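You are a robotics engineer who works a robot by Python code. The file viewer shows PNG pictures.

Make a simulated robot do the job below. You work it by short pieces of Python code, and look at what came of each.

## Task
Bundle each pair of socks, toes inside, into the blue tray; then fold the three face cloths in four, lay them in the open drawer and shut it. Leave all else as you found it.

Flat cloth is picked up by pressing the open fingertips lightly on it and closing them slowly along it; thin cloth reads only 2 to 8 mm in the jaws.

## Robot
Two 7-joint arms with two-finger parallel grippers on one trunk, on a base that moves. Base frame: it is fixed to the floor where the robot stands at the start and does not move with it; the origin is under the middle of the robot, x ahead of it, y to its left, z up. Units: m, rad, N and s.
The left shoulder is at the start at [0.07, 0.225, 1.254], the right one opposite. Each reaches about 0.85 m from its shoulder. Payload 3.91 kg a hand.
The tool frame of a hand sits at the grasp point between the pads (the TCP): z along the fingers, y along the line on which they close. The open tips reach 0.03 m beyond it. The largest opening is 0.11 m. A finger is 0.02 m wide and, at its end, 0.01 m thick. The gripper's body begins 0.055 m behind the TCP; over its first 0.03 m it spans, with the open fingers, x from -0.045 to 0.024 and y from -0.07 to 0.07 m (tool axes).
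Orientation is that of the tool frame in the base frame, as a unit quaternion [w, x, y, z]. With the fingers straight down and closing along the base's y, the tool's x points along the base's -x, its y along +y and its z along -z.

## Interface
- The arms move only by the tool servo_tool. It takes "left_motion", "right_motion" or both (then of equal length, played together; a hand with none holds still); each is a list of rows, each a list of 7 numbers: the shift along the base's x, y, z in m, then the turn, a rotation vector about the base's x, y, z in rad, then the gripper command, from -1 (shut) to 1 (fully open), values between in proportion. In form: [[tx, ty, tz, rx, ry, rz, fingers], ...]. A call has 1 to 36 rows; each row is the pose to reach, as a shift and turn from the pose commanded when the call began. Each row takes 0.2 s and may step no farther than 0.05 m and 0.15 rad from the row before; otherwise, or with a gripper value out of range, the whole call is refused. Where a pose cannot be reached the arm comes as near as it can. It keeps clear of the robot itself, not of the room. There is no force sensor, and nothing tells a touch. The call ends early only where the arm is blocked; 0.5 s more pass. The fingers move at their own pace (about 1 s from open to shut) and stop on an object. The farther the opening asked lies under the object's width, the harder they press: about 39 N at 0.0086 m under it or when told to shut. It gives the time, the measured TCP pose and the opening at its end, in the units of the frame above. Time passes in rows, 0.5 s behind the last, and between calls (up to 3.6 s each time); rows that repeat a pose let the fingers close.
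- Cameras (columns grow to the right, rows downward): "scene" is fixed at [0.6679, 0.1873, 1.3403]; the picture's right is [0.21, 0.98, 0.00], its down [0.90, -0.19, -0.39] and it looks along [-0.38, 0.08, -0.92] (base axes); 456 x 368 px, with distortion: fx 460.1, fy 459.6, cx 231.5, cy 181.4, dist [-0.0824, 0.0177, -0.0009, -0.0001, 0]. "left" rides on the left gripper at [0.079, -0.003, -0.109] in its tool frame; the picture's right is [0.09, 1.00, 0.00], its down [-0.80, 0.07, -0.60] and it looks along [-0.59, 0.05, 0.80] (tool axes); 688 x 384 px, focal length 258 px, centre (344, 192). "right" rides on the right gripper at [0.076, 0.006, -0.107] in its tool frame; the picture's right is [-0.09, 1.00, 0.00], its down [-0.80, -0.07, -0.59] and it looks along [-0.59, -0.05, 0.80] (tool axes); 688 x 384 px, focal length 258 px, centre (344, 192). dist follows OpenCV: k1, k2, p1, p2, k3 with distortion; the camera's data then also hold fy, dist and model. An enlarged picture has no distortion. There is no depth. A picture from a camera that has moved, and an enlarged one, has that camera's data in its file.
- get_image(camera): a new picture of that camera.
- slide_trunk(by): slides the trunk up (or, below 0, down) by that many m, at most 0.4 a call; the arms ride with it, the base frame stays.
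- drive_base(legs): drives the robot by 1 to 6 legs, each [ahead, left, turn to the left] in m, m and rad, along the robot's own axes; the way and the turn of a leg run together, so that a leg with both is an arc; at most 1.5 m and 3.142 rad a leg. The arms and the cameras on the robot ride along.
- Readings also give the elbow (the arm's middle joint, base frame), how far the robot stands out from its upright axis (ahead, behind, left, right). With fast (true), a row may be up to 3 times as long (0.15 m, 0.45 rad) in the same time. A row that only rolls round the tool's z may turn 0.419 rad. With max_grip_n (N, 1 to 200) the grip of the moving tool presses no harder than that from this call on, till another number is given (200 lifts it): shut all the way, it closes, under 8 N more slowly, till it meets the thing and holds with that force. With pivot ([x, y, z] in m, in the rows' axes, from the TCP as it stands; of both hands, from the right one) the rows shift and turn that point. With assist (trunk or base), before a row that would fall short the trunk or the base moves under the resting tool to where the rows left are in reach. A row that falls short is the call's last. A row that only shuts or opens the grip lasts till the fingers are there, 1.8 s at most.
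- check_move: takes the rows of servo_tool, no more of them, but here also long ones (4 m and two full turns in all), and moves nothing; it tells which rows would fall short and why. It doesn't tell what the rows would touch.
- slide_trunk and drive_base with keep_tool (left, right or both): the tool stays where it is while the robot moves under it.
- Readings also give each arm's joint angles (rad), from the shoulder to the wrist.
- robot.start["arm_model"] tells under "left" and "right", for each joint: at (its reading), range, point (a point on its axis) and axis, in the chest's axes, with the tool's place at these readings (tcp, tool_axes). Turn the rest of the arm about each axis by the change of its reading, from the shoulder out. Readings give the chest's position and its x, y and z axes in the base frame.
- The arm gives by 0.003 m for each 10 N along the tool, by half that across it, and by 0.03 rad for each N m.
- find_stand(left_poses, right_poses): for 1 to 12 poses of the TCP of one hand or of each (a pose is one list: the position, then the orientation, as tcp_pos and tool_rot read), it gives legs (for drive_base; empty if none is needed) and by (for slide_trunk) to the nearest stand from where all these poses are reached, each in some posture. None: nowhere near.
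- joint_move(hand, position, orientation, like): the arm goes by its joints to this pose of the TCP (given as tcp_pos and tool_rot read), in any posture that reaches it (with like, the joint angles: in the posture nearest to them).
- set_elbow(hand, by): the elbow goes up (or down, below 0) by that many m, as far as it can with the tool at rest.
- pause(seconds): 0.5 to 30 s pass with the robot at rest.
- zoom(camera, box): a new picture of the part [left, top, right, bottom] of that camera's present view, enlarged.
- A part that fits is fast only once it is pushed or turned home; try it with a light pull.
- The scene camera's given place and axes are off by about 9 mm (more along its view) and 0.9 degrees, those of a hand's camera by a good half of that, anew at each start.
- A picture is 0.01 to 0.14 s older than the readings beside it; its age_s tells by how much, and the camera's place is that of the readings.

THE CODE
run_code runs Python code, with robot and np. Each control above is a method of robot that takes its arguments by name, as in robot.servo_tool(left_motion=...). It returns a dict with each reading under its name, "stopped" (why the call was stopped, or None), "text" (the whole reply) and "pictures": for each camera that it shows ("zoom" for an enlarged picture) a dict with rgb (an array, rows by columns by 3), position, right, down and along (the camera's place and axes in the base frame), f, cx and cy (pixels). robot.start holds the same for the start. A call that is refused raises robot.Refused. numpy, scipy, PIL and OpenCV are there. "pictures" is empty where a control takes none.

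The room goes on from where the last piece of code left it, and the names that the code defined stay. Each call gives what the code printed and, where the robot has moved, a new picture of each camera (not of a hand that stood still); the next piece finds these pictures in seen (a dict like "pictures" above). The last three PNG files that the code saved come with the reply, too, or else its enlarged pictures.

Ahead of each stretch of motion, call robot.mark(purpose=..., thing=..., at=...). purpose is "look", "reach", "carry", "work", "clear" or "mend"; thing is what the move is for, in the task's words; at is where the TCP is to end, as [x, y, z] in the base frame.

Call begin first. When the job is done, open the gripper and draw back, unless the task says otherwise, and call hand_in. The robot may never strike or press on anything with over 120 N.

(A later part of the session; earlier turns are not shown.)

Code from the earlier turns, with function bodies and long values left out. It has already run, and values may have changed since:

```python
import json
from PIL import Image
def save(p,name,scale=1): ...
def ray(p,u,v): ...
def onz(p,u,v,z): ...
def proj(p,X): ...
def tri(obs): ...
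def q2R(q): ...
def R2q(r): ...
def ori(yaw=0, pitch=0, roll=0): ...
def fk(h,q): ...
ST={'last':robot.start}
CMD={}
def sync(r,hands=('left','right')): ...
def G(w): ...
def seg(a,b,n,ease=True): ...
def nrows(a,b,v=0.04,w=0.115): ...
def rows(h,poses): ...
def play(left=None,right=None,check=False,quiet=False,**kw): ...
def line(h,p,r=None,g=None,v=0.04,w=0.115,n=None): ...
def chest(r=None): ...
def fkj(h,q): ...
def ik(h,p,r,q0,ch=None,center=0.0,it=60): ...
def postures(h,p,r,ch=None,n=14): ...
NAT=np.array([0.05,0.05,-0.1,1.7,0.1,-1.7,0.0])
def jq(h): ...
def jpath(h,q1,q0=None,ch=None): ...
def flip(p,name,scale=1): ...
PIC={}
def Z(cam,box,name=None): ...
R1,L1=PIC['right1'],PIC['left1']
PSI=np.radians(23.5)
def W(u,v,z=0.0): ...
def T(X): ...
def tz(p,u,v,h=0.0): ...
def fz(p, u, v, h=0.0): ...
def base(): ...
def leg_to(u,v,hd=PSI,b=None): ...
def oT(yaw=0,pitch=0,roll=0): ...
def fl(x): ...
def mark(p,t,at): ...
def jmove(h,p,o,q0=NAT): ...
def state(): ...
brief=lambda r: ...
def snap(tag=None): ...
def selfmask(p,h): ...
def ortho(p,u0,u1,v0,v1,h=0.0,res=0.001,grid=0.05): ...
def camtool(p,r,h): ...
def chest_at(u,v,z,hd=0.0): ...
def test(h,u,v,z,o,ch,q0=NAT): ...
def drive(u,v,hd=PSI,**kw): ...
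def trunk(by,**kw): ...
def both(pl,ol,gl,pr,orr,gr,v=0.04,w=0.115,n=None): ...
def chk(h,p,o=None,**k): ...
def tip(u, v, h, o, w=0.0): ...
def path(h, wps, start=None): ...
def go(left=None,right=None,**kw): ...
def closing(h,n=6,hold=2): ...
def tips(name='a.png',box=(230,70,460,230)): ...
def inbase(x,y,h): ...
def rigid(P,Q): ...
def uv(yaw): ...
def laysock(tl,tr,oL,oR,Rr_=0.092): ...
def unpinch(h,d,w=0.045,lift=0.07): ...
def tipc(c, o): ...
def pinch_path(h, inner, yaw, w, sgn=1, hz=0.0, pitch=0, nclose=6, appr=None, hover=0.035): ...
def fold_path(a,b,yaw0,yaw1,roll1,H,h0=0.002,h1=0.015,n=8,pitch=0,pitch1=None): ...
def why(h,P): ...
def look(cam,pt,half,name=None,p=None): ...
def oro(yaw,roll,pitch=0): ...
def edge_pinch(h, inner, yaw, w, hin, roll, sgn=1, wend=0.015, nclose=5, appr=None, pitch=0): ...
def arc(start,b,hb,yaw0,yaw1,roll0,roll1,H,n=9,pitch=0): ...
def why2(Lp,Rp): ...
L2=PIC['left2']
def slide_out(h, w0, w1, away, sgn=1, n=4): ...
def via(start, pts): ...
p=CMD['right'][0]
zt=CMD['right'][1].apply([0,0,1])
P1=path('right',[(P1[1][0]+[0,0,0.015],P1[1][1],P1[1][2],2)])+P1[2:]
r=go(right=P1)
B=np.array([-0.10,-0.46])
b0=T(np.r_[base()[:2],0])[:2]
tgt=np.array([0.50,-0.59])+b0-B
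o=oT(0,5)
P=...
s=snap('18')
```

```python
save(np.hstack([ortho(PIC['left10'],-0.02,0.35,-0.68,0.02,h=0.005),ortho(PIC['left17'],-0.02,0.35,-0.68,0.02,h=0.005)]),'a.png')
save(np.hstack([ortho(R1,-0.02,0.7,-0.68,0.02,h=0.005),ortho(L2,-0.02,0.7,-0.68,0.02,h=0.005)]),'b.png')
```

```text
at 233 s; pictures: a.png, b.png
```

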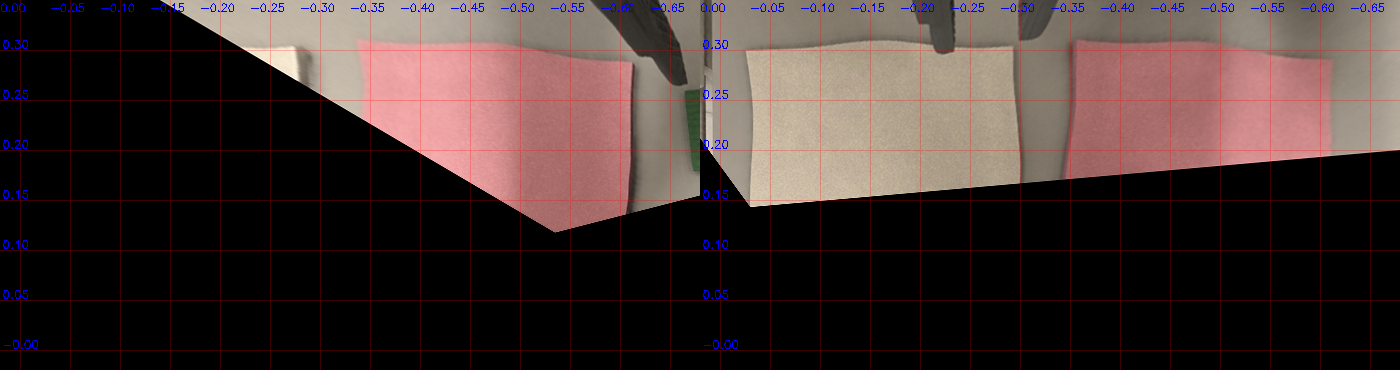

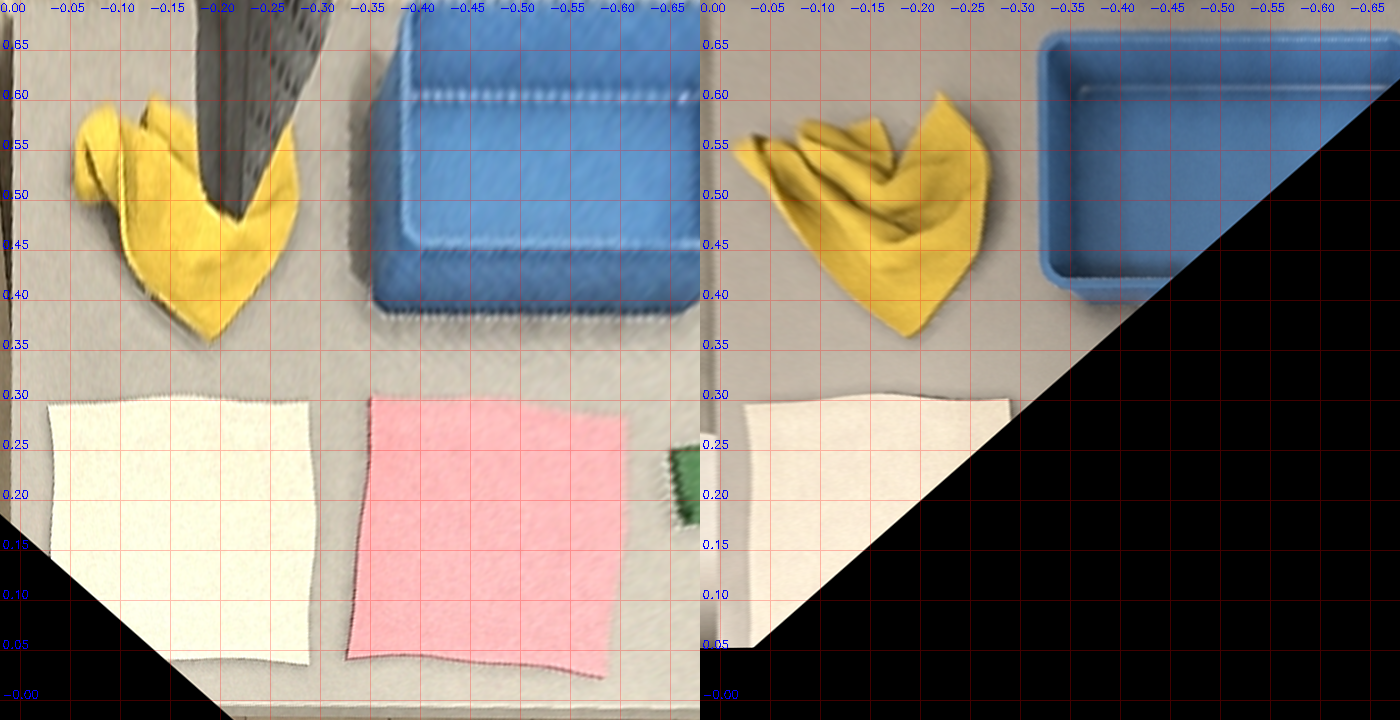

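```python
def track(h,P,ch,q0=NAT):
    q=ik(h,P[0][0],P[0][1],q0,ch,center=0.3)[0]; out=[]
    for p,o,g in P:
        q,e,m,el=ik(h,p,o,q,ch,center=0.1,it=25); out.append((q,e,m))
    return out
def fold1(far_l,far_r,near_l,near_r,inset=0.03,grab=0.026,tilt=45,H=0.088,n=14,hb=0.013,extra=0.0):
    fl_,fr_,nl_,nr_=map(np.array,(far_l,far_r,near_l,near_r)); out={}
    ax=(fl_+fr_-nl_-nr_); ax/=np.linalg.norm(ax); yaw=np.degrees(np.arctan2(ax[1],ax[0]))
    for h,f,f2,nn,n2,sg,yw in (('left',fl_,fr_,nl_,nr_,-1,yaw-90),('right',fr_,fl_,nr_,nl_,1,yaw+90)):
        a=f+(f2-f)/np.linalg.norm(f2-f)*inset-ax*grab; b=nn+(n2-nn)/np.linalg.norm(n2-nn)*inset+ax*(grab-extra)
        out[h]=dict(a=a,b=b,yaw=yw,sg=sg,ax=ax)
    return out
F=fold1((0.308,-0.354),(0.290,-0.611),(0.046,-0.331),(0.026,-0.589))
for bu,cz in [(-0.24,1.3),(-0.26,1.3),(-0.26,1.26),(-0.22,1.36),(-0.24,1.34)]:
    ch=chest_at(bu,-0.445,cz,-5)
    for h in F:
        f=F[h]; o=oro(f['yaw'],4*f['sg']); st=[tipc((*f['a'],0.002),o),o,-1]
        P=[[st[0]+[0,0,0.07],o,-1],st]+arc(st,f['b'],0.013,f['yaw'],f['yaw'],4*f['sg'],-45*f['sg'],0.088,n=8)
        tr_=track(h,P,ch); print(bu,cz,h,'err',round(max(t[1] for t in tr_),4),'margin',[round(t[2],2) for t in tr_],tr_[1][0].round(2),tr_[-1][0].round(2))
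```

```text
-0.24 1.3 left err 0.0185 margin [0.18, 0.31, 0.35, 0.35, 0.39, 0.38, 0.27, 0.26, 0.0, 0.0] [ 0.3  -0.09 -0.21  1.26 -0.07 -1.64 -1.28] [ 0.87  0.45 -2.57  1.92  1.47 -1.25 -0.55]
-0.24 1.3 right err 0.0 margin [0.19, 0.29, 0.34, 0.35, 0.38, 0.42, 0.3, 0.28, 0.04, 0.02] [ 0.33 -0.11 -0.24  1.21 -0.08 -1.63 -1.23] [ 1.18  0.28 -2.54  2.03 -0.17 -1.55  1.08]
-0.26 1.3 left err 0.0074 margin [0.2, 0.31, 0.34, 0.35, 0.39, 0.43, 0.31, 0.29, 0.16, 0.0] [ 0.37 -0.09 -0.18  1.16 -0.15 -1.61 -1.22] [ 0.9   0.44 -2.57  1.91  1.47 -1.28 -0.55]
-0.26 1.3 right err 0.0 margin [0.21, 0.28, 0.32, 0.36, 0.39, 0.47, 0.35, 0.32, 0.14, 0.02] [ 0.41 -0.12 -0.21  1.11 -0.17 -1.6  -1.16] [ 1.21  0.3  -2.55  2.01 -0.03 -1.5   0.94]
-0.26 1.26 left err 0.0 margin [0.1, 0.28, 0.25, 0.25, 0.28, 0.35, 0.22, 0.17, 0.09, 0.03] [ 0.37 -0.1  -0.22  1.28  0.06 -1.73 -1.39] [ 1.31  0.4  -2.53  2.18 -0.24 -1.52  1.1 ]
-0.26 1.26 right err 0.0 margin [0.11, 0.28, 0.26, 0.25, 0.27, 0.35, 0.26, 0.21, 0.25, 0.03] [ 0.4  -0.12 -0.26  1.23  0.06 -1.71 -1.34] [ 1.27  0.38 -2.53  2.15  0.09 -1.54  0.77]
-0.22 1.36 left err 0.0 margin [0.31, 0.36, 0.4, 0.47, 0.56, 0.49, 0.4, 0.45, 0.17, 0.16] [ 0.29 -0.04 -0.21  1.12 -0.38 -1.47 -0.98] [ 0.2   0.6  -1.88  1.72  1.31 -0.81 -0.87]
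-0.22 1.36 right err 0.0 margin [0.29, 0.34, 0.39, 0.46, 0.55, 0.51, 0.42, 0.46, 0.02, 0.05] [ 0.32 -0.06 -0.25  1.07 -0.39 -1.46 -0.93] [ 0.39  0.49 -2.13  1.67  1.41 -0.97 -0.79]
-0.24 1.34 left err 0.0 margin [0.28, 0.34, 0.37, 0.43, 0.5, 0.48, 0.38, 0.39, 0.19, 0.13] [ 0.34 -0.06 -0.19  1.11 -0.33 -1.51 -1.04] [ 0.33  0.62 -1.97  1.79  1.33 -0.9  -0.86]
-0.24 1.34 right err 0.0028 margin [0.28, 0.32, 0.36, 0.42, 0.49, 0.51, 0.41, 0.41, 0.05, 0.0] [ 0.37 -0.08 -0.23  1.06 -0.35 -1.5  -0.99] [ 0.78  0.32 -2.57  1.73  1.47 -1.3  -0.5 ]
at 233 s; pictures: none, as the robot has not moved
```

```python
for bu,cz in [(-0.26,1.33),(-0.28,1.31)]:
    ch=chest_at(bu,-0.445,cz,-5)
    for h in F:
        f=F[h]; o=oro(f['yaw'],4*f['sg']); st=[tipc((*f['a'],0.002),o),o,-1]
        P=[[st[0]+[0,0,0.07],o,-1],st]+arc(st,f['b'],0.013,f['yaw'],f['yaw'],4*f['sg'],-32*f['sg'],0.088,n=8)
        tr_=track(h,P,ch); print(bu,cz,h,'err',round(max(t[1] for t in tr_),4),'margin',[round(t[2],2) for t in tr_],tr_[1][0].round(2),tr_[-1][0].round(2))
mark('reach','pink face cloth',W(*F['right']['a'],0.12))
drive(-0.26,-0.445,PSI-np.radians(5)); state()
for h in F:
    f=F[h]; o=oro(f['yaw'],0); p=W(*(f['a']-[0.03,0]),0.16)
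    q,e,m,el=ik(h,p,o,NAT+[0,0,0,0,0,0,-1.5],center=0.3); print(h,q.round(2),e,m,jpath(h,q)[:2]); why(h,line(h,p,o))
```

```text
-0.26 1.33 left err 0.0 margin [0.28, 0.33, 0.34, 0.36, 0.38, 0.44, 0.43, 0.38, 0.41, 0.54] [ 0.41 -0.07 -0.17  1.04 -0.36 -1.52 -1.03] [ 0.42  0.79 -1.77  1.97  0.68 -1.13 -0.48]
-0.26 1.33 right err 0.0 margin [0.26, 0.31, 0.33, 0.35, 0.38, 0.43, 0.47, 0.41, 0.44, 0.56] [ 0.45 -0.09 -0.22  0.97 -0.38 -1.5  -0.96] [ 0.63  0.7  -1.96  1.95  0.53 -1.22 -0.21]
-0.28 1.31 left err 0.0 margin [0.25, 0.32, 0.33, 0.34, 0.34, 0.38, 0.43, 0.36, 0.38, 0.49] [ 0.47 -0.08 -0.15  1.   -0.33 -1.55 -1.07] [ 0.39  0.83 -1.64  2.03  0.56 -1.15 -0.46]
-0.28 1.31 right err 0.0 margin [0.25, 0.29, 0.3, 0.32, 0.33, 0.37, 0.47, 0.4, 0.42, 0.51] [ 0.51 -0.11 -0.19  0.93 -0.36 -1.52 -0.99] [ 0.61  0.74 -1.83  2.    0.38 -1.24 -0.17]
t 235.1 chest z 1.3672 base [-0.2608 -0.4439] -5.22
  left T [ 0.1052 -0.2217  0.1496] err [0. 0. 0.] w 0.0293 q [ 0.81  1.29 -1.38  1.98 -0.95 -0.12  2.11]
  right T [ 0.2719 -0.6036  0.1702] err [0. 0. 0.] w 0.0998 q [ 0.31 -0.05 -0.28  1.46  0.11 -1.68  0.17]
left [ 0.24 -0.04 -0.32  1.52  0.2  -1.76 -1.45] 2.435541875787129e-16 0.2423233601533239 (np.float64(0.13768363686820695), np.float64(0.0))
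left 14 every row is in reach
right [ 0.27 -0.06 -0.35  1.48  0.21 -1.76 -1.42] 2.2591401799415137e-16 0.25064167081701205 (np.float64(0.00039829662737453435), np.float64(0.0))
right 14 right hand would fall short: row 6, 7, 8, 9, 10, 11, 12, 13, 14 (row 6: the arm would meet the robot's body; short by 0.004 m and 0.14 rad; another posture of the arm reaches the last pose; with assist the robot looks for a place from which the rows are in reach)
at 235 s; pictures: scene, right, left
```

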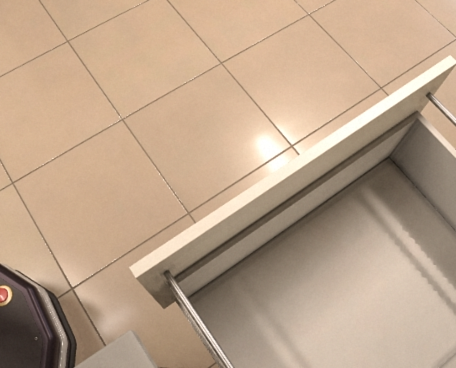

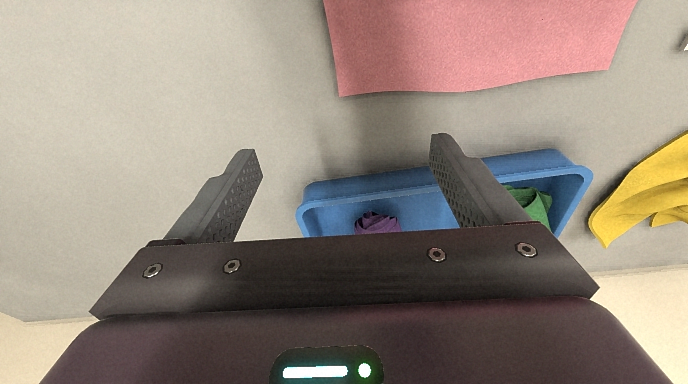

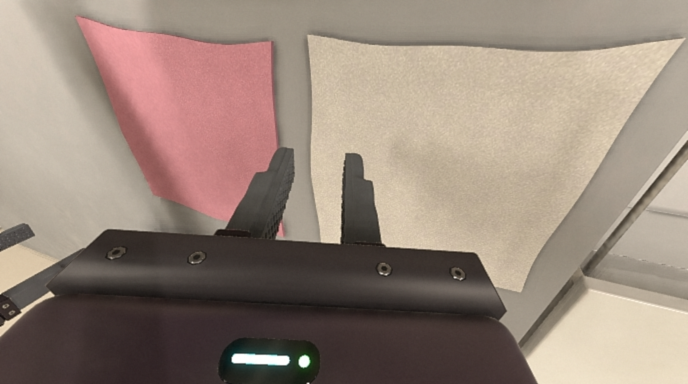

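```python
PIC['left19']=seen['left'];PIC['right19']=seen['right']
save(np.hstack([ortho(seen['left'],-0.02,0.35,-0.68,0.02,h=0.005),ortho(seen['right'],-0.02,0.35,-0.68,0.02,h=0.005)]),'a.png')
f=F['right']; pr=W(*(f['a']),0.11); orr=oro(f['yaw'],0)
f=F['left']; pl=W(*(f['a']),0.12); ol=oro(f['yaw'],0)
PR=path('right',[(W(0.268,-0.595,0.12),oT(15,3),G(0.07),4),(pr,orr,G(0.032),11)])
mark('reach','pink face cloth',pr); go(right=PR)
ok=False
for q0 in (NAT+[0,0,0,0,0,0,-1.5],np.array([0.3,0.0,-0.4,1.4,-0.4,-1.6,-0.9]),np.array([0.4,0.1,-0.6,1.4,-0.9,-1.6,-0.3])):
    q=ik('left',pl,ol,q0)[0]
    try:
        mark('reach','pink face cloth',pl)
        r=robot.joint_move(hand='left',position=fl(pl),orientation=R2q(ol),like=fl(q)); ST['last']=r; CMD['left']=[pl,ol,CMD['left'][2]]; ok=True; break
    except robot.Refused as e: print('refused',q.round(2),e,jpath('left',q)[:2])
state()
if ok:
    s=snap('20'); save(np.hstack([ortho(s['left'],-0.02,0.38,-0.68,-0.25,h=0.005),ortho(s['right'],-0.02,0.38,-0.68,-0.25,h=0.005)]),'b.png',1.4)
```

```text
t 238.5 chest z 1.3672 base [-0.2608 -0.4439] -5.22
  left T [ 0.1059 -0.2221  0.1496] err [ 0.0007 -0.0003  0.    ] w 0.0293 q [ 0.81  1.29 -1.38  1.98 -0.95 -0.12  2.11]
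  right T [ 0.2666 -0.5789  0.1098] err [ 0.0004 -0.0001 -0.0002] w 0.0317 q [ 0.4  -0.08 -0.18  1.18 -0.63 -1.58 -0.75]
t 243.7 chest z 1.367 base [-0.2608 -0.4439] -5.22
  left T [ 0.2799 -0.3812  0.1201] err [-0.0001  0.0005  0.0001] w 0.0293 q [ 0.31 -0.07 -0.22  1.32 -0.04 -1.64 -1.29]
  right T [ 0.2664 -0.5799  0.1099] err [ 0.0002 -0.001  -0.0001] w 0.0317 q [ 0.39 -0.08 -0.18  1.18 -0.63 -1.58 -0.74]
at 244 s; pictures: scene, right, left, a.png, b.png
```

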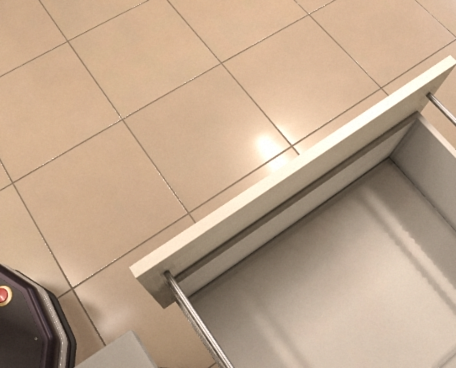

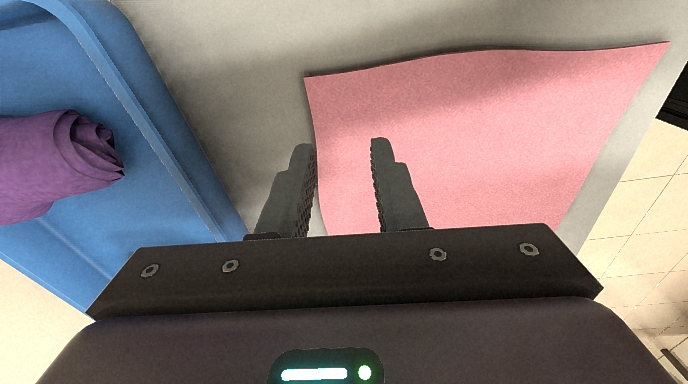

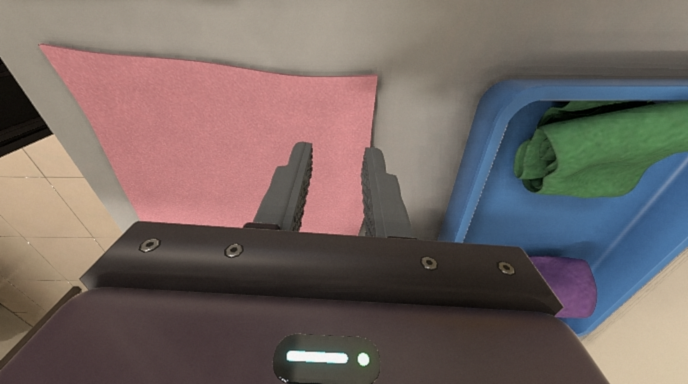

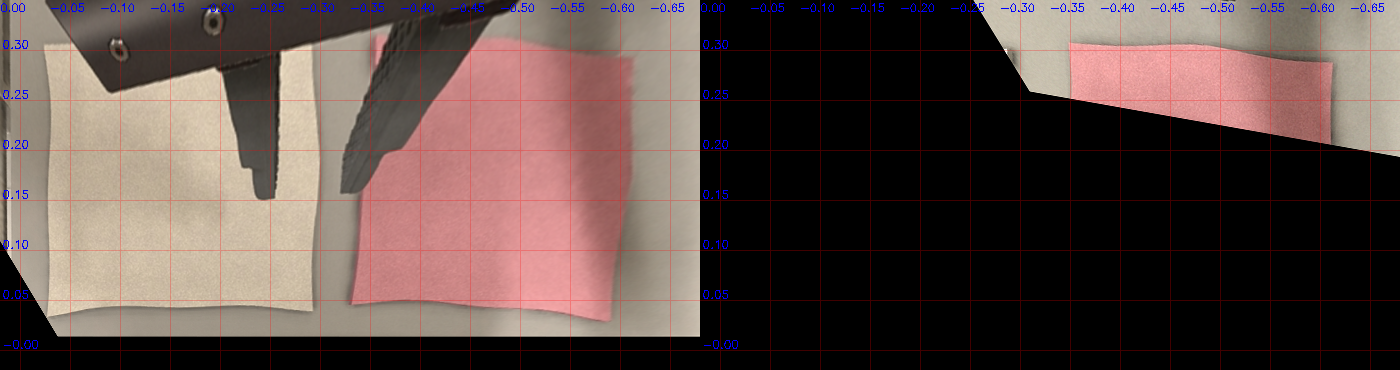

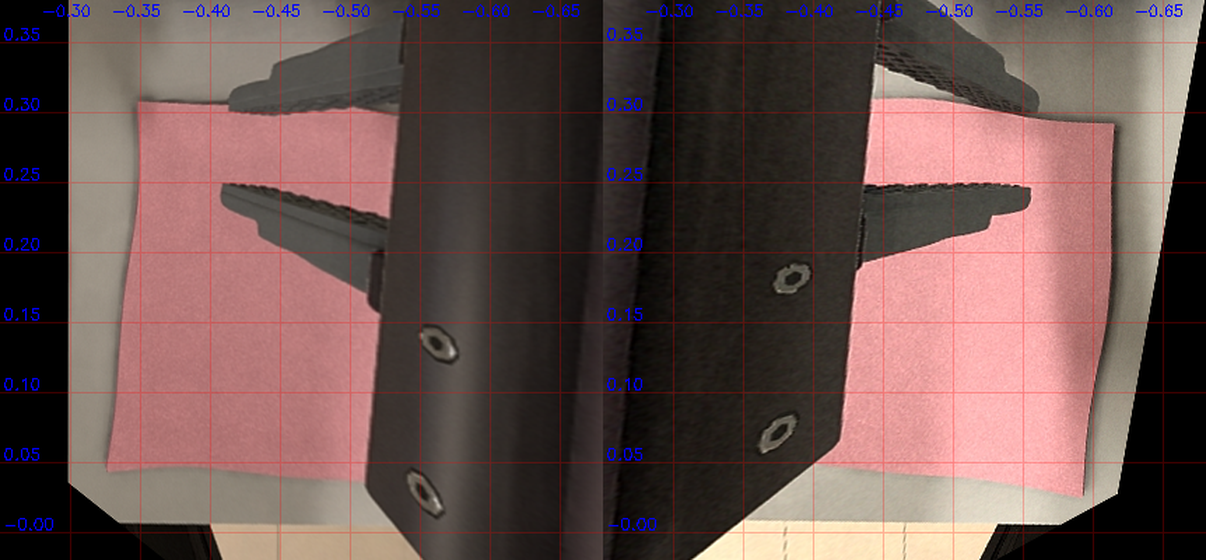

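```python
F=fold1((0.308,-0.351),(0.290,-0.613),(0.044,-0.329),(0.026,-0.591))
def pinch2(F,w=0.033,hin=0.001,roll=3,appr=2,wend=0.005):
    return [edge_pinch(h,F[h]['a'],F[h]['yaw'],w,hin,roll,sgn=F[h]['sg'],wend=wend,nclose=5,appr=appr) for h in ('left','right')]
PL,PR=pinch2(F)
mark('reach','pink face cloth',PL[-1][0]); go(PL,PR); tips('a.png',(230,70,460,230))
```

```text
t 247.7 chest z 1.3675 base [-0.2607 -0.444 ] -5.22
  left T [ 0.2852 -0.3799  0.033 ] err [ 0.0011 -0.0008  0.0022] w 0.003 q [ 0.41 -0.11 -0.19  0.93  0.05 -1.4  -1.4 ]
  right T [ 0.274  -0.5809  0.0376] err [0.0038 0.0003 0.0068] w 0.0032 q [ 0.52 -0.05 -0.3   0.81 -0.52 -1.33 -0.79]
at 248 s; pictures: scene, right, left, a.png
```

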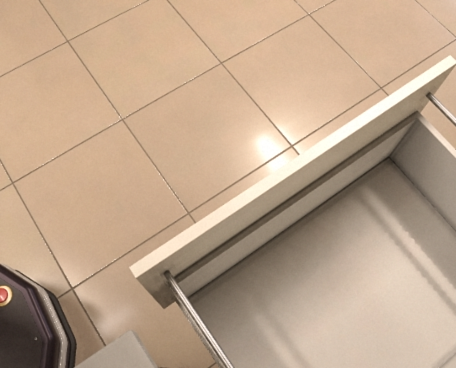

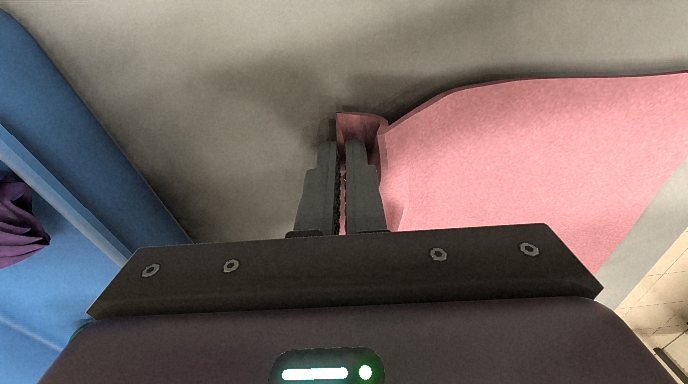

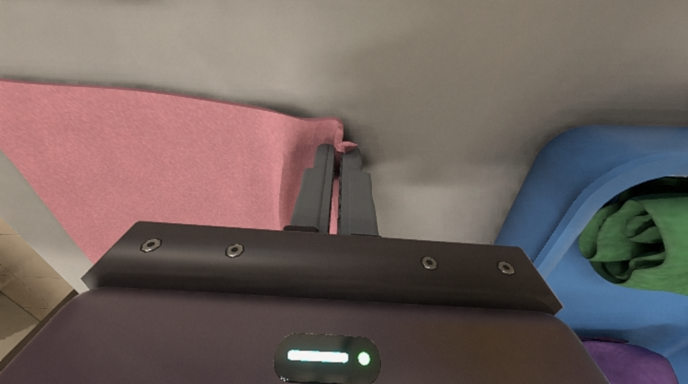

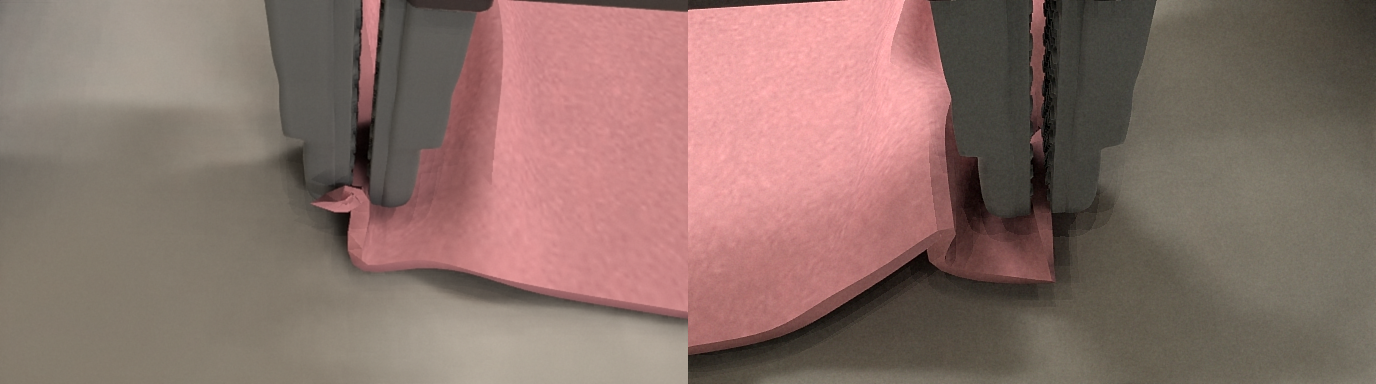

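```python
a=Z('left',(285,105,400,175));b=Z('right',(285,105,400,175)); c_=Z('left',(285,165,400,235));d_=Z('right',(285,165,400,235))
save(np.vstack([np.hstack([c_['rgb'][::-1,::-1],d_['rgb'][::-1,::-1]]),np.hstack([a['rgb'][::-1,::-1],b['rgb'][::-1,::-1]])]),'a.png')
```

```text
at 248 s; pictures: a.png
```

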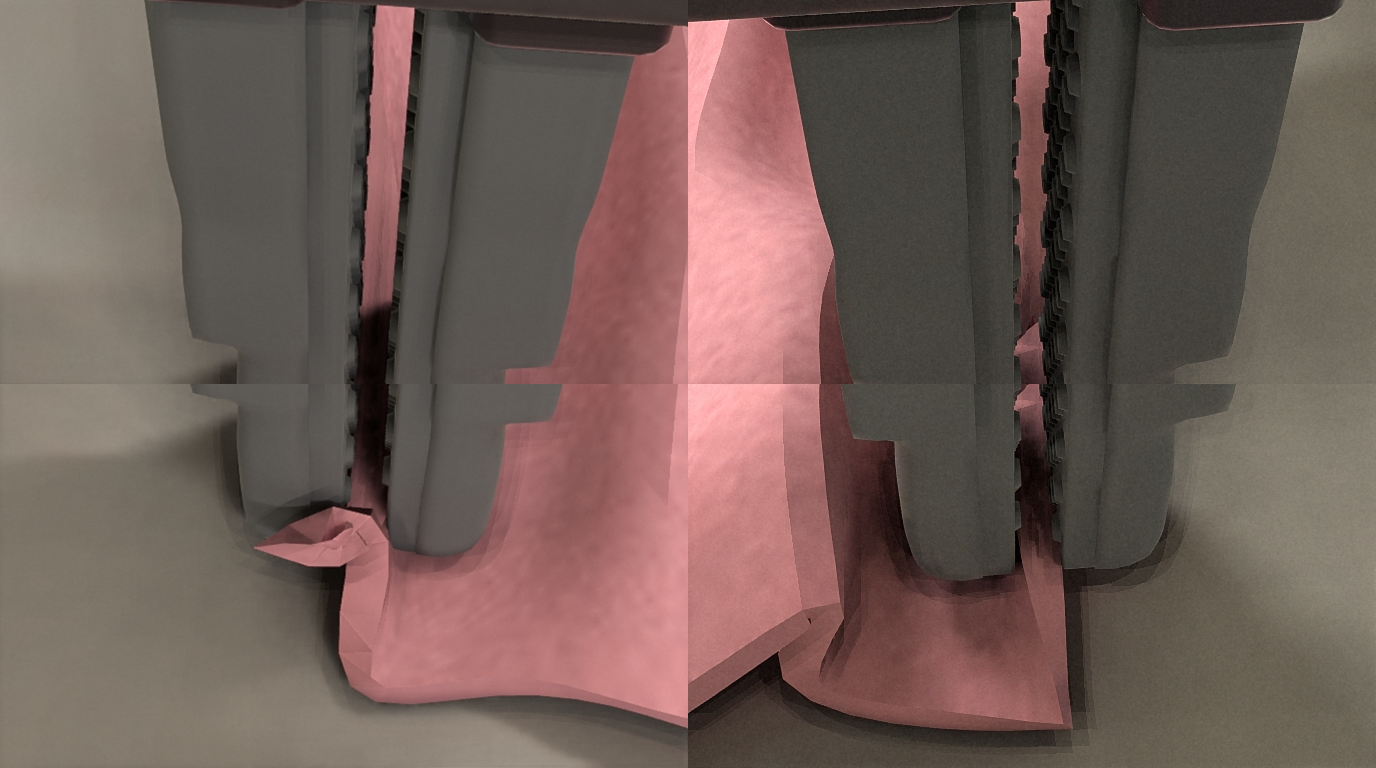

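```python
def arcs(F,tilt=32,H=0.095,hb=0.013,n=14,roll=3,shift=0.0):
    return [arc(CMD[h],F[h]['b']-F[h]['ax']*shift,hb,F[h]['yaw'],F[h]['yaw'],roll*F[h]['sg'],-tilt*F[h]['sg'],H,n=n) for h in ('left','right')]
AL,AR=arcs(F,shift=0.008)
why2(AL,AR)
mark('work','pink face cloth',AL[-1][0]); go(AL[:8],AR[:8]); tips('a.png',(170,10,520,230))
```

```text
14 every row is in reach
t 250.5 chest z 1.3674 base [-0.2608 -0.4439] -5.22
  left T [ 0.1372 -0.3667  0.1289] err [-0.0004  0.0002 -0.0002] w 0.0029 q [-0.22  0.29 -0.52  1.99  0.18 -1.4  -1.16]
  right T [ 0.1233 -0.5689  0.1293] err [-0.0005  0.0001  0.0002] w 0.0029 q [-0.08  0.32 -0.52  1.93 -0.56 -1.42 -0.43]
at 251 s; pictures: scene, right, left, a.png
```

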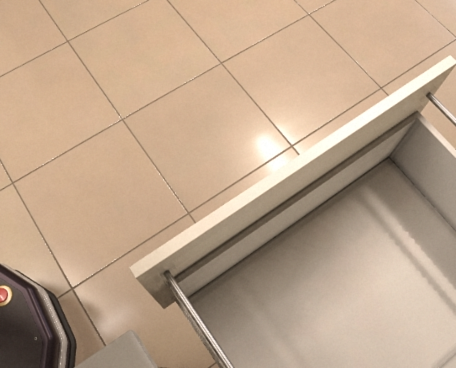

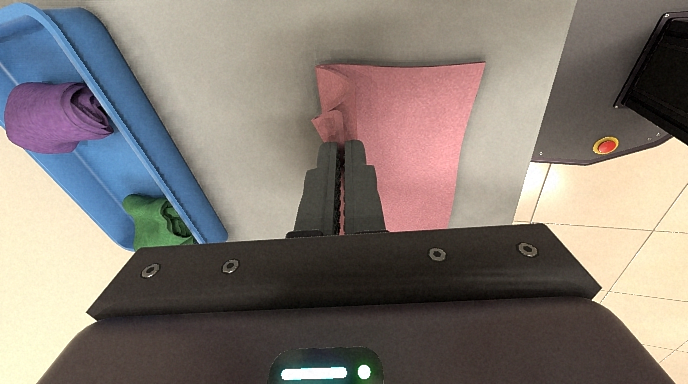

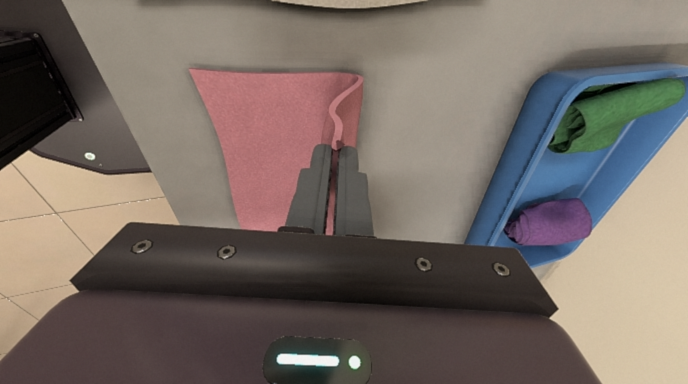

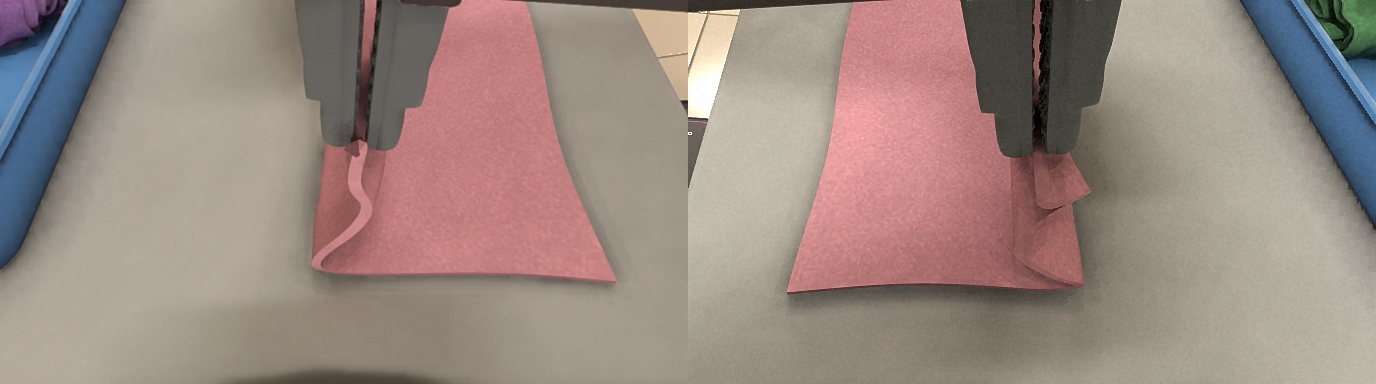

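```python
go(AL[8:],AR[8:]); tips('a.png',(170,10,520,230)); s=snap()
save(np.hstack([ortho(s['left'],-0.02,0.25,-0.55,-0.28,h=0.008,res=0.0005),ortho(s['right'],-0.02,0.25,-0.66,-0.39,h=0.008,res=0.0005)]),'b.png')
```

```text
t 252.8 chest z 1.3672 base [-0.2608 -0.4439] -5.22
  left T [ 0.0443 -0.3594  0.0387] err [ 0.0002 -0.0003  0.0003] w 0.0027 q [-0.22  0.6  -1.1   1.85  0.74 -0.85 -1.02]
  right T [ 0.0293 -0.5615  0.0398] err [-0.0008 -0.0002  0.0014] w 0.0029 q [ 0.56  0.67 -1.96  1.84  0.58 -1.14 -0.22]
at 253 s; pictures: scene, right, left, a.png, b.png
```

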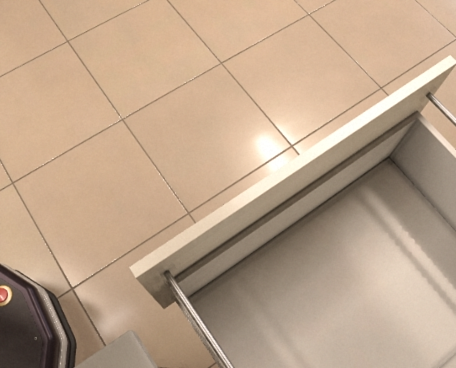

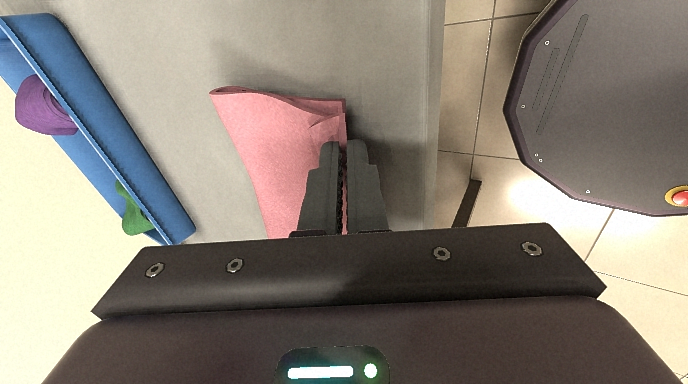

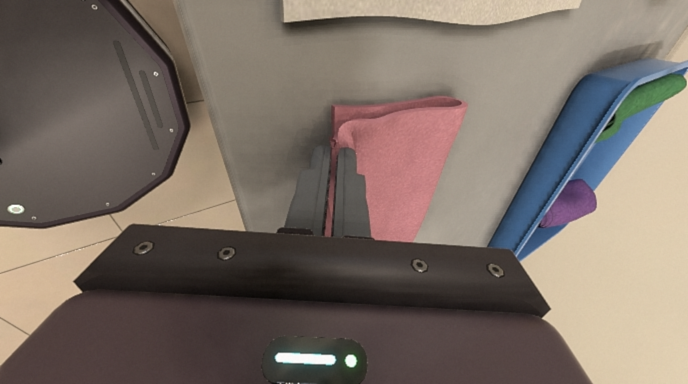

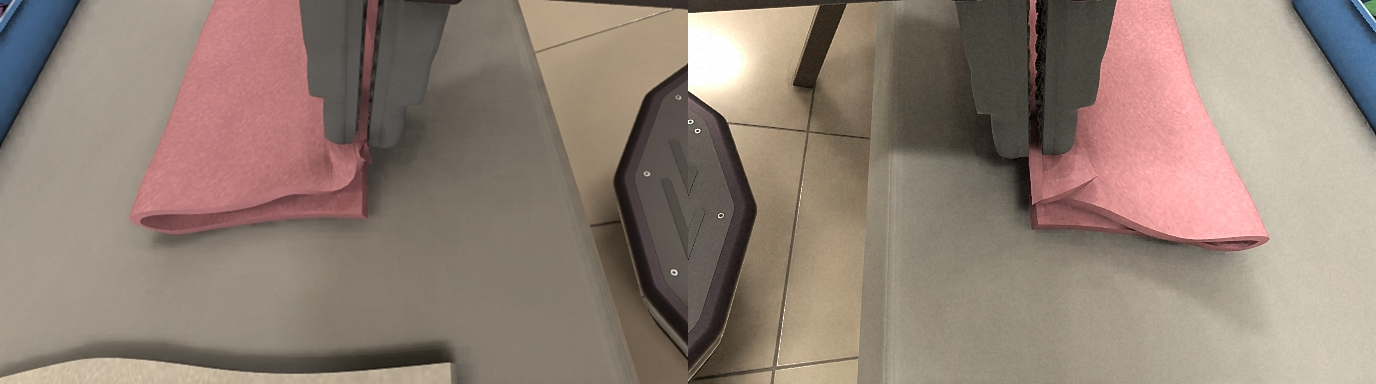

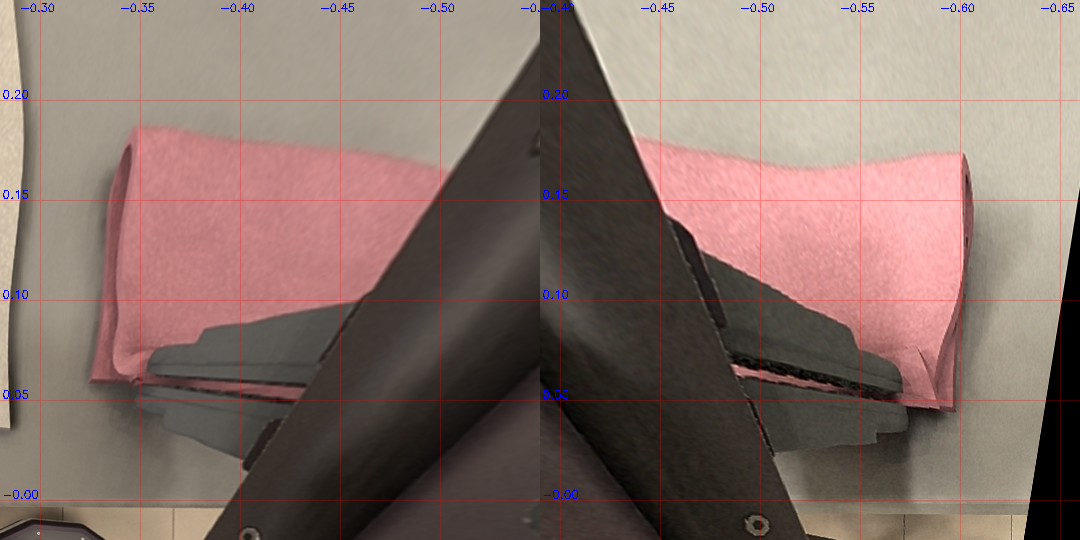

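```python
def rel(h,p1,o1,g1,n=6,w=0.02):
    p=CMD[h][0]; zt=CMD[h][1].apply([0,0,1])
    return path(h,[(None,None,G(w),2),(None,None,None,1),(p-zt*0.03,None,None,2),(p1,o1,g1,n)])
PL=rel('left',W(0.10,-0.36,0.13),oro(-95,0),G(0.04)); PR=rel('right',W(0.09,-0.58,0.13),oro(85,0),G(0.04))
mark('clear','pink face cloth',PL[-1][0]); go(PL,PR); tips('a.png',(170,10,520,230)); s=snap()
save(np.hstack([ortho(s['left'],-0.02,0.25,-0.55,-0.28,h=0.008,res=0.0005),ortho(s['right'],-0.02,0.25,-0.66,-0.39,h=0.008,res=0.0005)]),'b.png')
```

```text
t 263.2 chest z 1.3673 base [-0.2608 -0.4439] -5.22
  left T [ 0.0999 -0.36    0.13  ] err [-0.0001 -0.      0.    ] w 0.0405 q [-0.24  0.11 -0.38  1.97  0.07 -1.7  -1.25]
  right T [ 0.0901 -0.5802  0.1298] err [ 0.0001 -0.0002 -0.0002] w 0.0399 q [-0.21 -0.04 -0.22  1.9  -0.56 -1.73 -0.82]
at 263 s; pictures: scene, right, left, a.png, b.png
```

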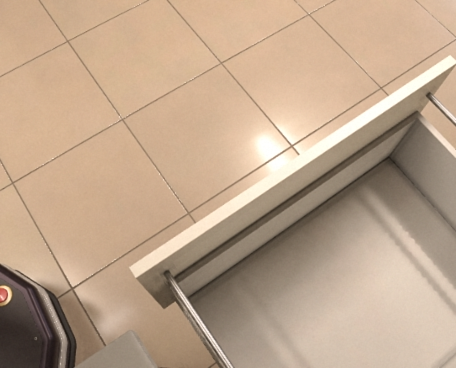

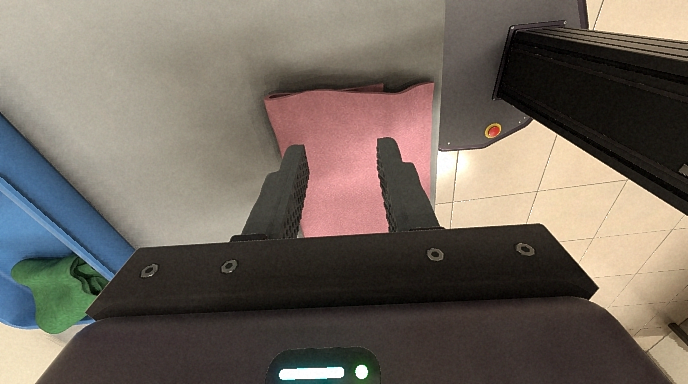

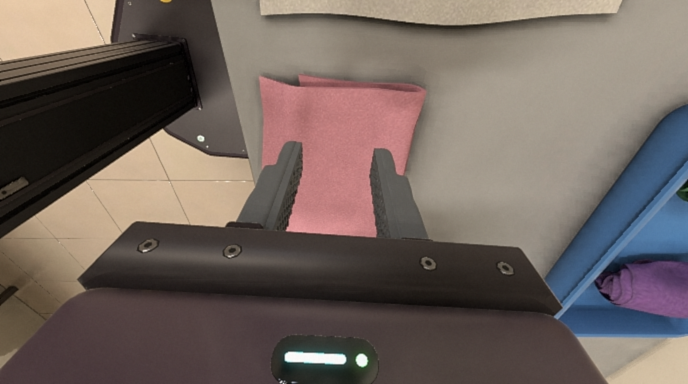

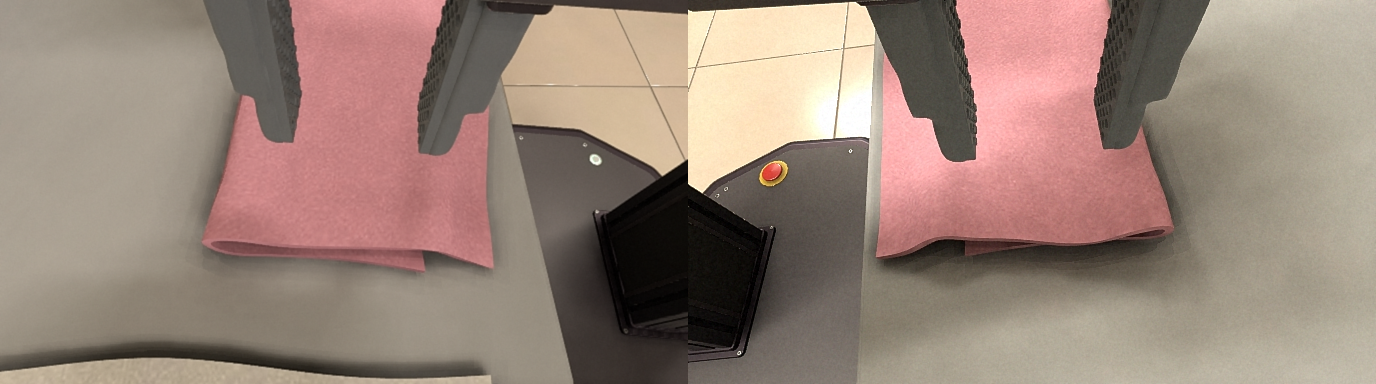

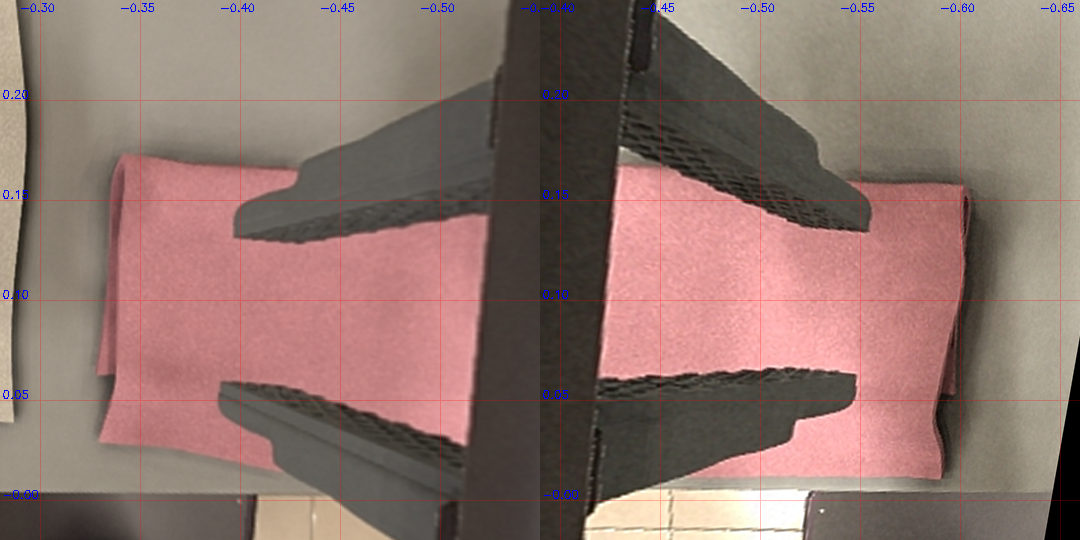

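```python
import glob
fs=sorted(glob.glob('pics/*_left.json'))+sorted(glob.glob('pics/*_right.json')); print(fs[-3:]); print(open(fs[-1]).read())
def loadpic(f):
    j=json.load(open(f)); p={k:(np.array(v) if isinstance(v,list) else v) for k,v in j.items()}; p['rgb']=np.array(Image.open(f[:-5]+'.png').convert('RGB')); return p
ll=sorted(glob.glob('pics/*_left.json'))[-7:]; print(ll)
```

```text
['pics/425_right.json', 'pics/431_right.json', 'pics/432_right.json']
{"position": [0.9249, -0.494, 1.0187], "right": [-0.9721, -0.2344, 0.0016], "down": [-0.1881, 0.7838, 0.5918], "along": [-0.14, 0.575, -0.8061], "f": 258.0, "cx": 344.0, "cy": 192.0, "age_s": 0.014}
['pics/403_left.json', 'pics/408_left.json', 'pics/418_left.json', 'pics/423_left.json', 'pics/425_left.json', 'pics/430_left.json', 'pics/432_left.json']
at 263 s; pictures: none, as the robot has not moved
```

```python
save(np.hstack([ortho(loadpic('pics/%d_left.json'%k),-0.02,0.33,-0.52,-0.28,h=0.005,res=0.0006) for k in (408,418,423)]),'a.png')
```

```text
at 263 s; pictures: a.png
```

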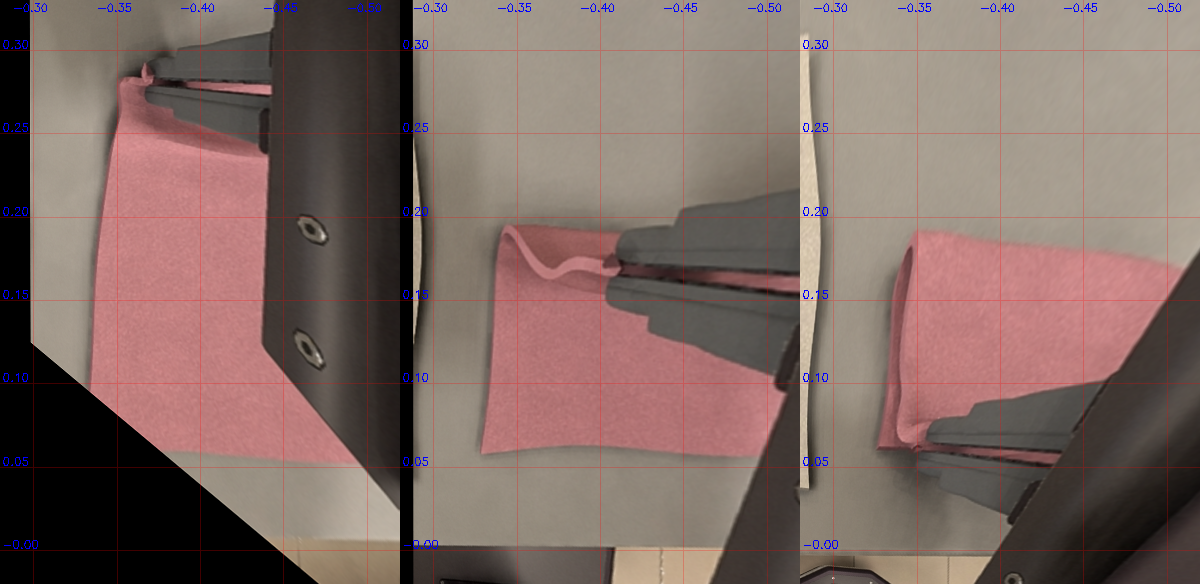

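```python
def edge_pinch(h,inner,yaw,w,hin,roll,sgn=1,wend=0.005,nclose=5,appr=None,pitch=0,hover=0.035,follow=1.0):
    o=oro(yaw,roll*sgn,pitch); y=o.apply([0,1,0])*sgn; I=W(*inner,hin); z=o.apply([0,0,0.03]); c=I-y*w/2-z
    P=path(h,[(c+[0,0,hover],o,G(w),appr),(c+[0,0,0.008],o,None,2),(c,o,None,2)])
    for i in range(nclose+2):
        wi=w*max(0,1-(i+1)/nclose)
        P.append([c+y*follow*(w-max(wi,wend))/2,o,G(wi)])
    return P
PL=edge_pinch('left',(0.053,-0.360),-95,0.033,0.0008,1,sgn=-1,appr=3)
PR=edge_pinch('right',(0.040,-0.561),85,0.033,0.0008,0,sgn=1,appr=3)
mark('mend','pink face cloth',PL[-1][0]); go(PL,PR); tips('a.png',(200,40,490,220)); s=snap()
save(np.hstack([ortho(s['left'],-0.02,0.25,-0.55,-0.28,h=0.005,res=0.0005),ortho(s['right'],-0.02,0.25,-0.66,-0.39,h=0.005,res=0.0005)]),'b.png')
```

```text
t 266.4 chest z 1.3674 base [-0.2608 -0.444 ] -5.22
  left T [ 0.0559 -0.3615  0.0357] err [-0.0001 -0.0012  0.0049] w 0.0034 q [-0.34  0.13 -0.41  1.78  0.06 -1.43 -1.2 ]
  right T [ 0.0451 -0.5601  0.0368] err [0.0026 0.0011 0.006 ] w 0.0072 q [-0.22  0.21 -0.46  1.73 -0.47 -1.41 -0.61]
at 266 s; pictures: scene, right, left, a.png, b.png
```

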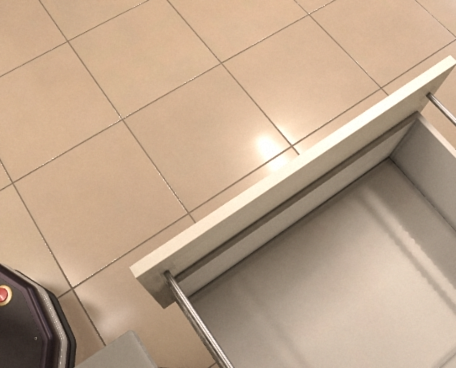

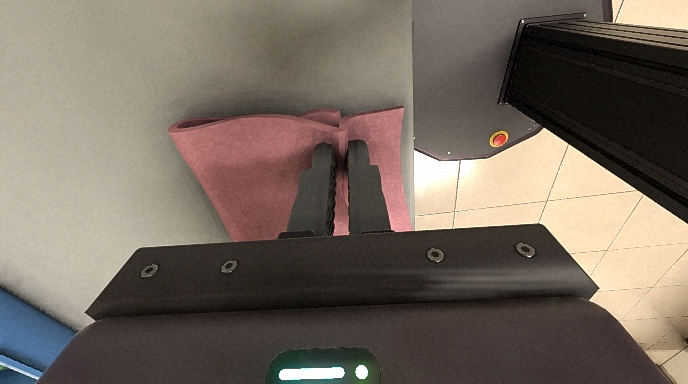

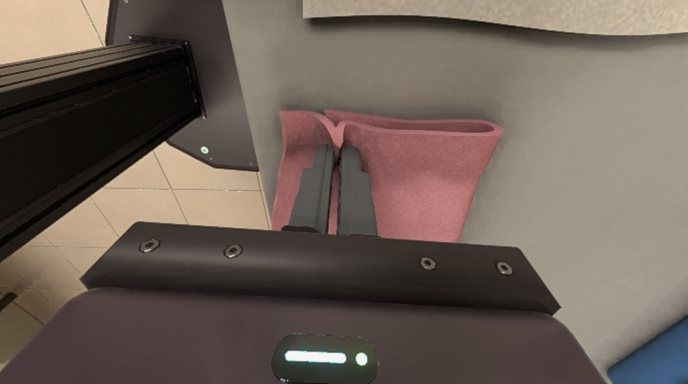

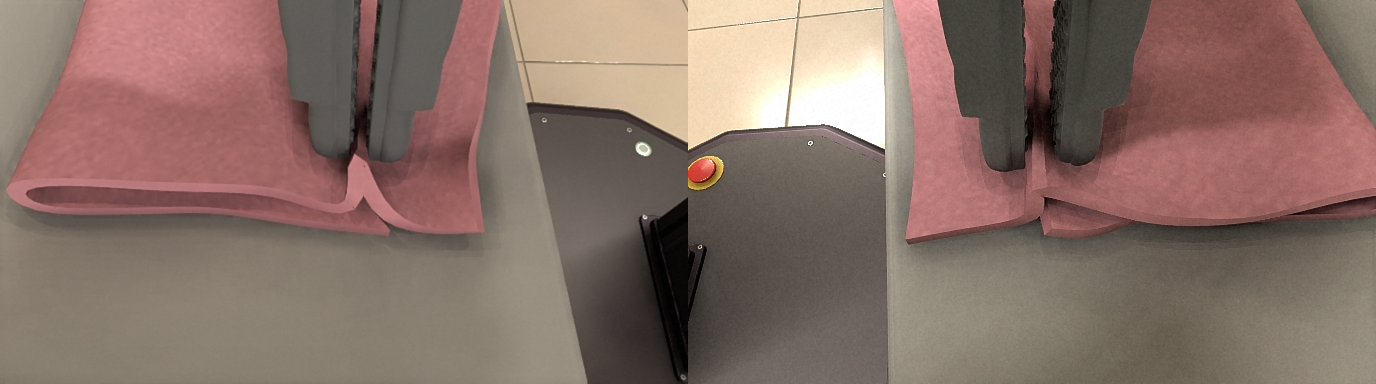

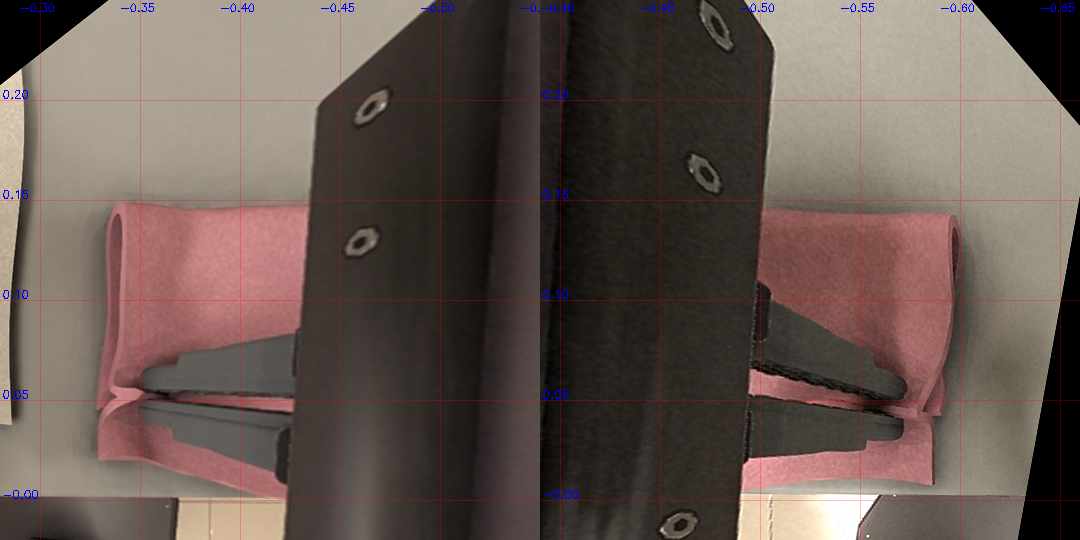

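```python
Z('right',(285,100,400,165),'a.png');Z('left',(280,100,395,165),'b.png');
```

```text
at 266 s; pictures: a.png, b.png
```

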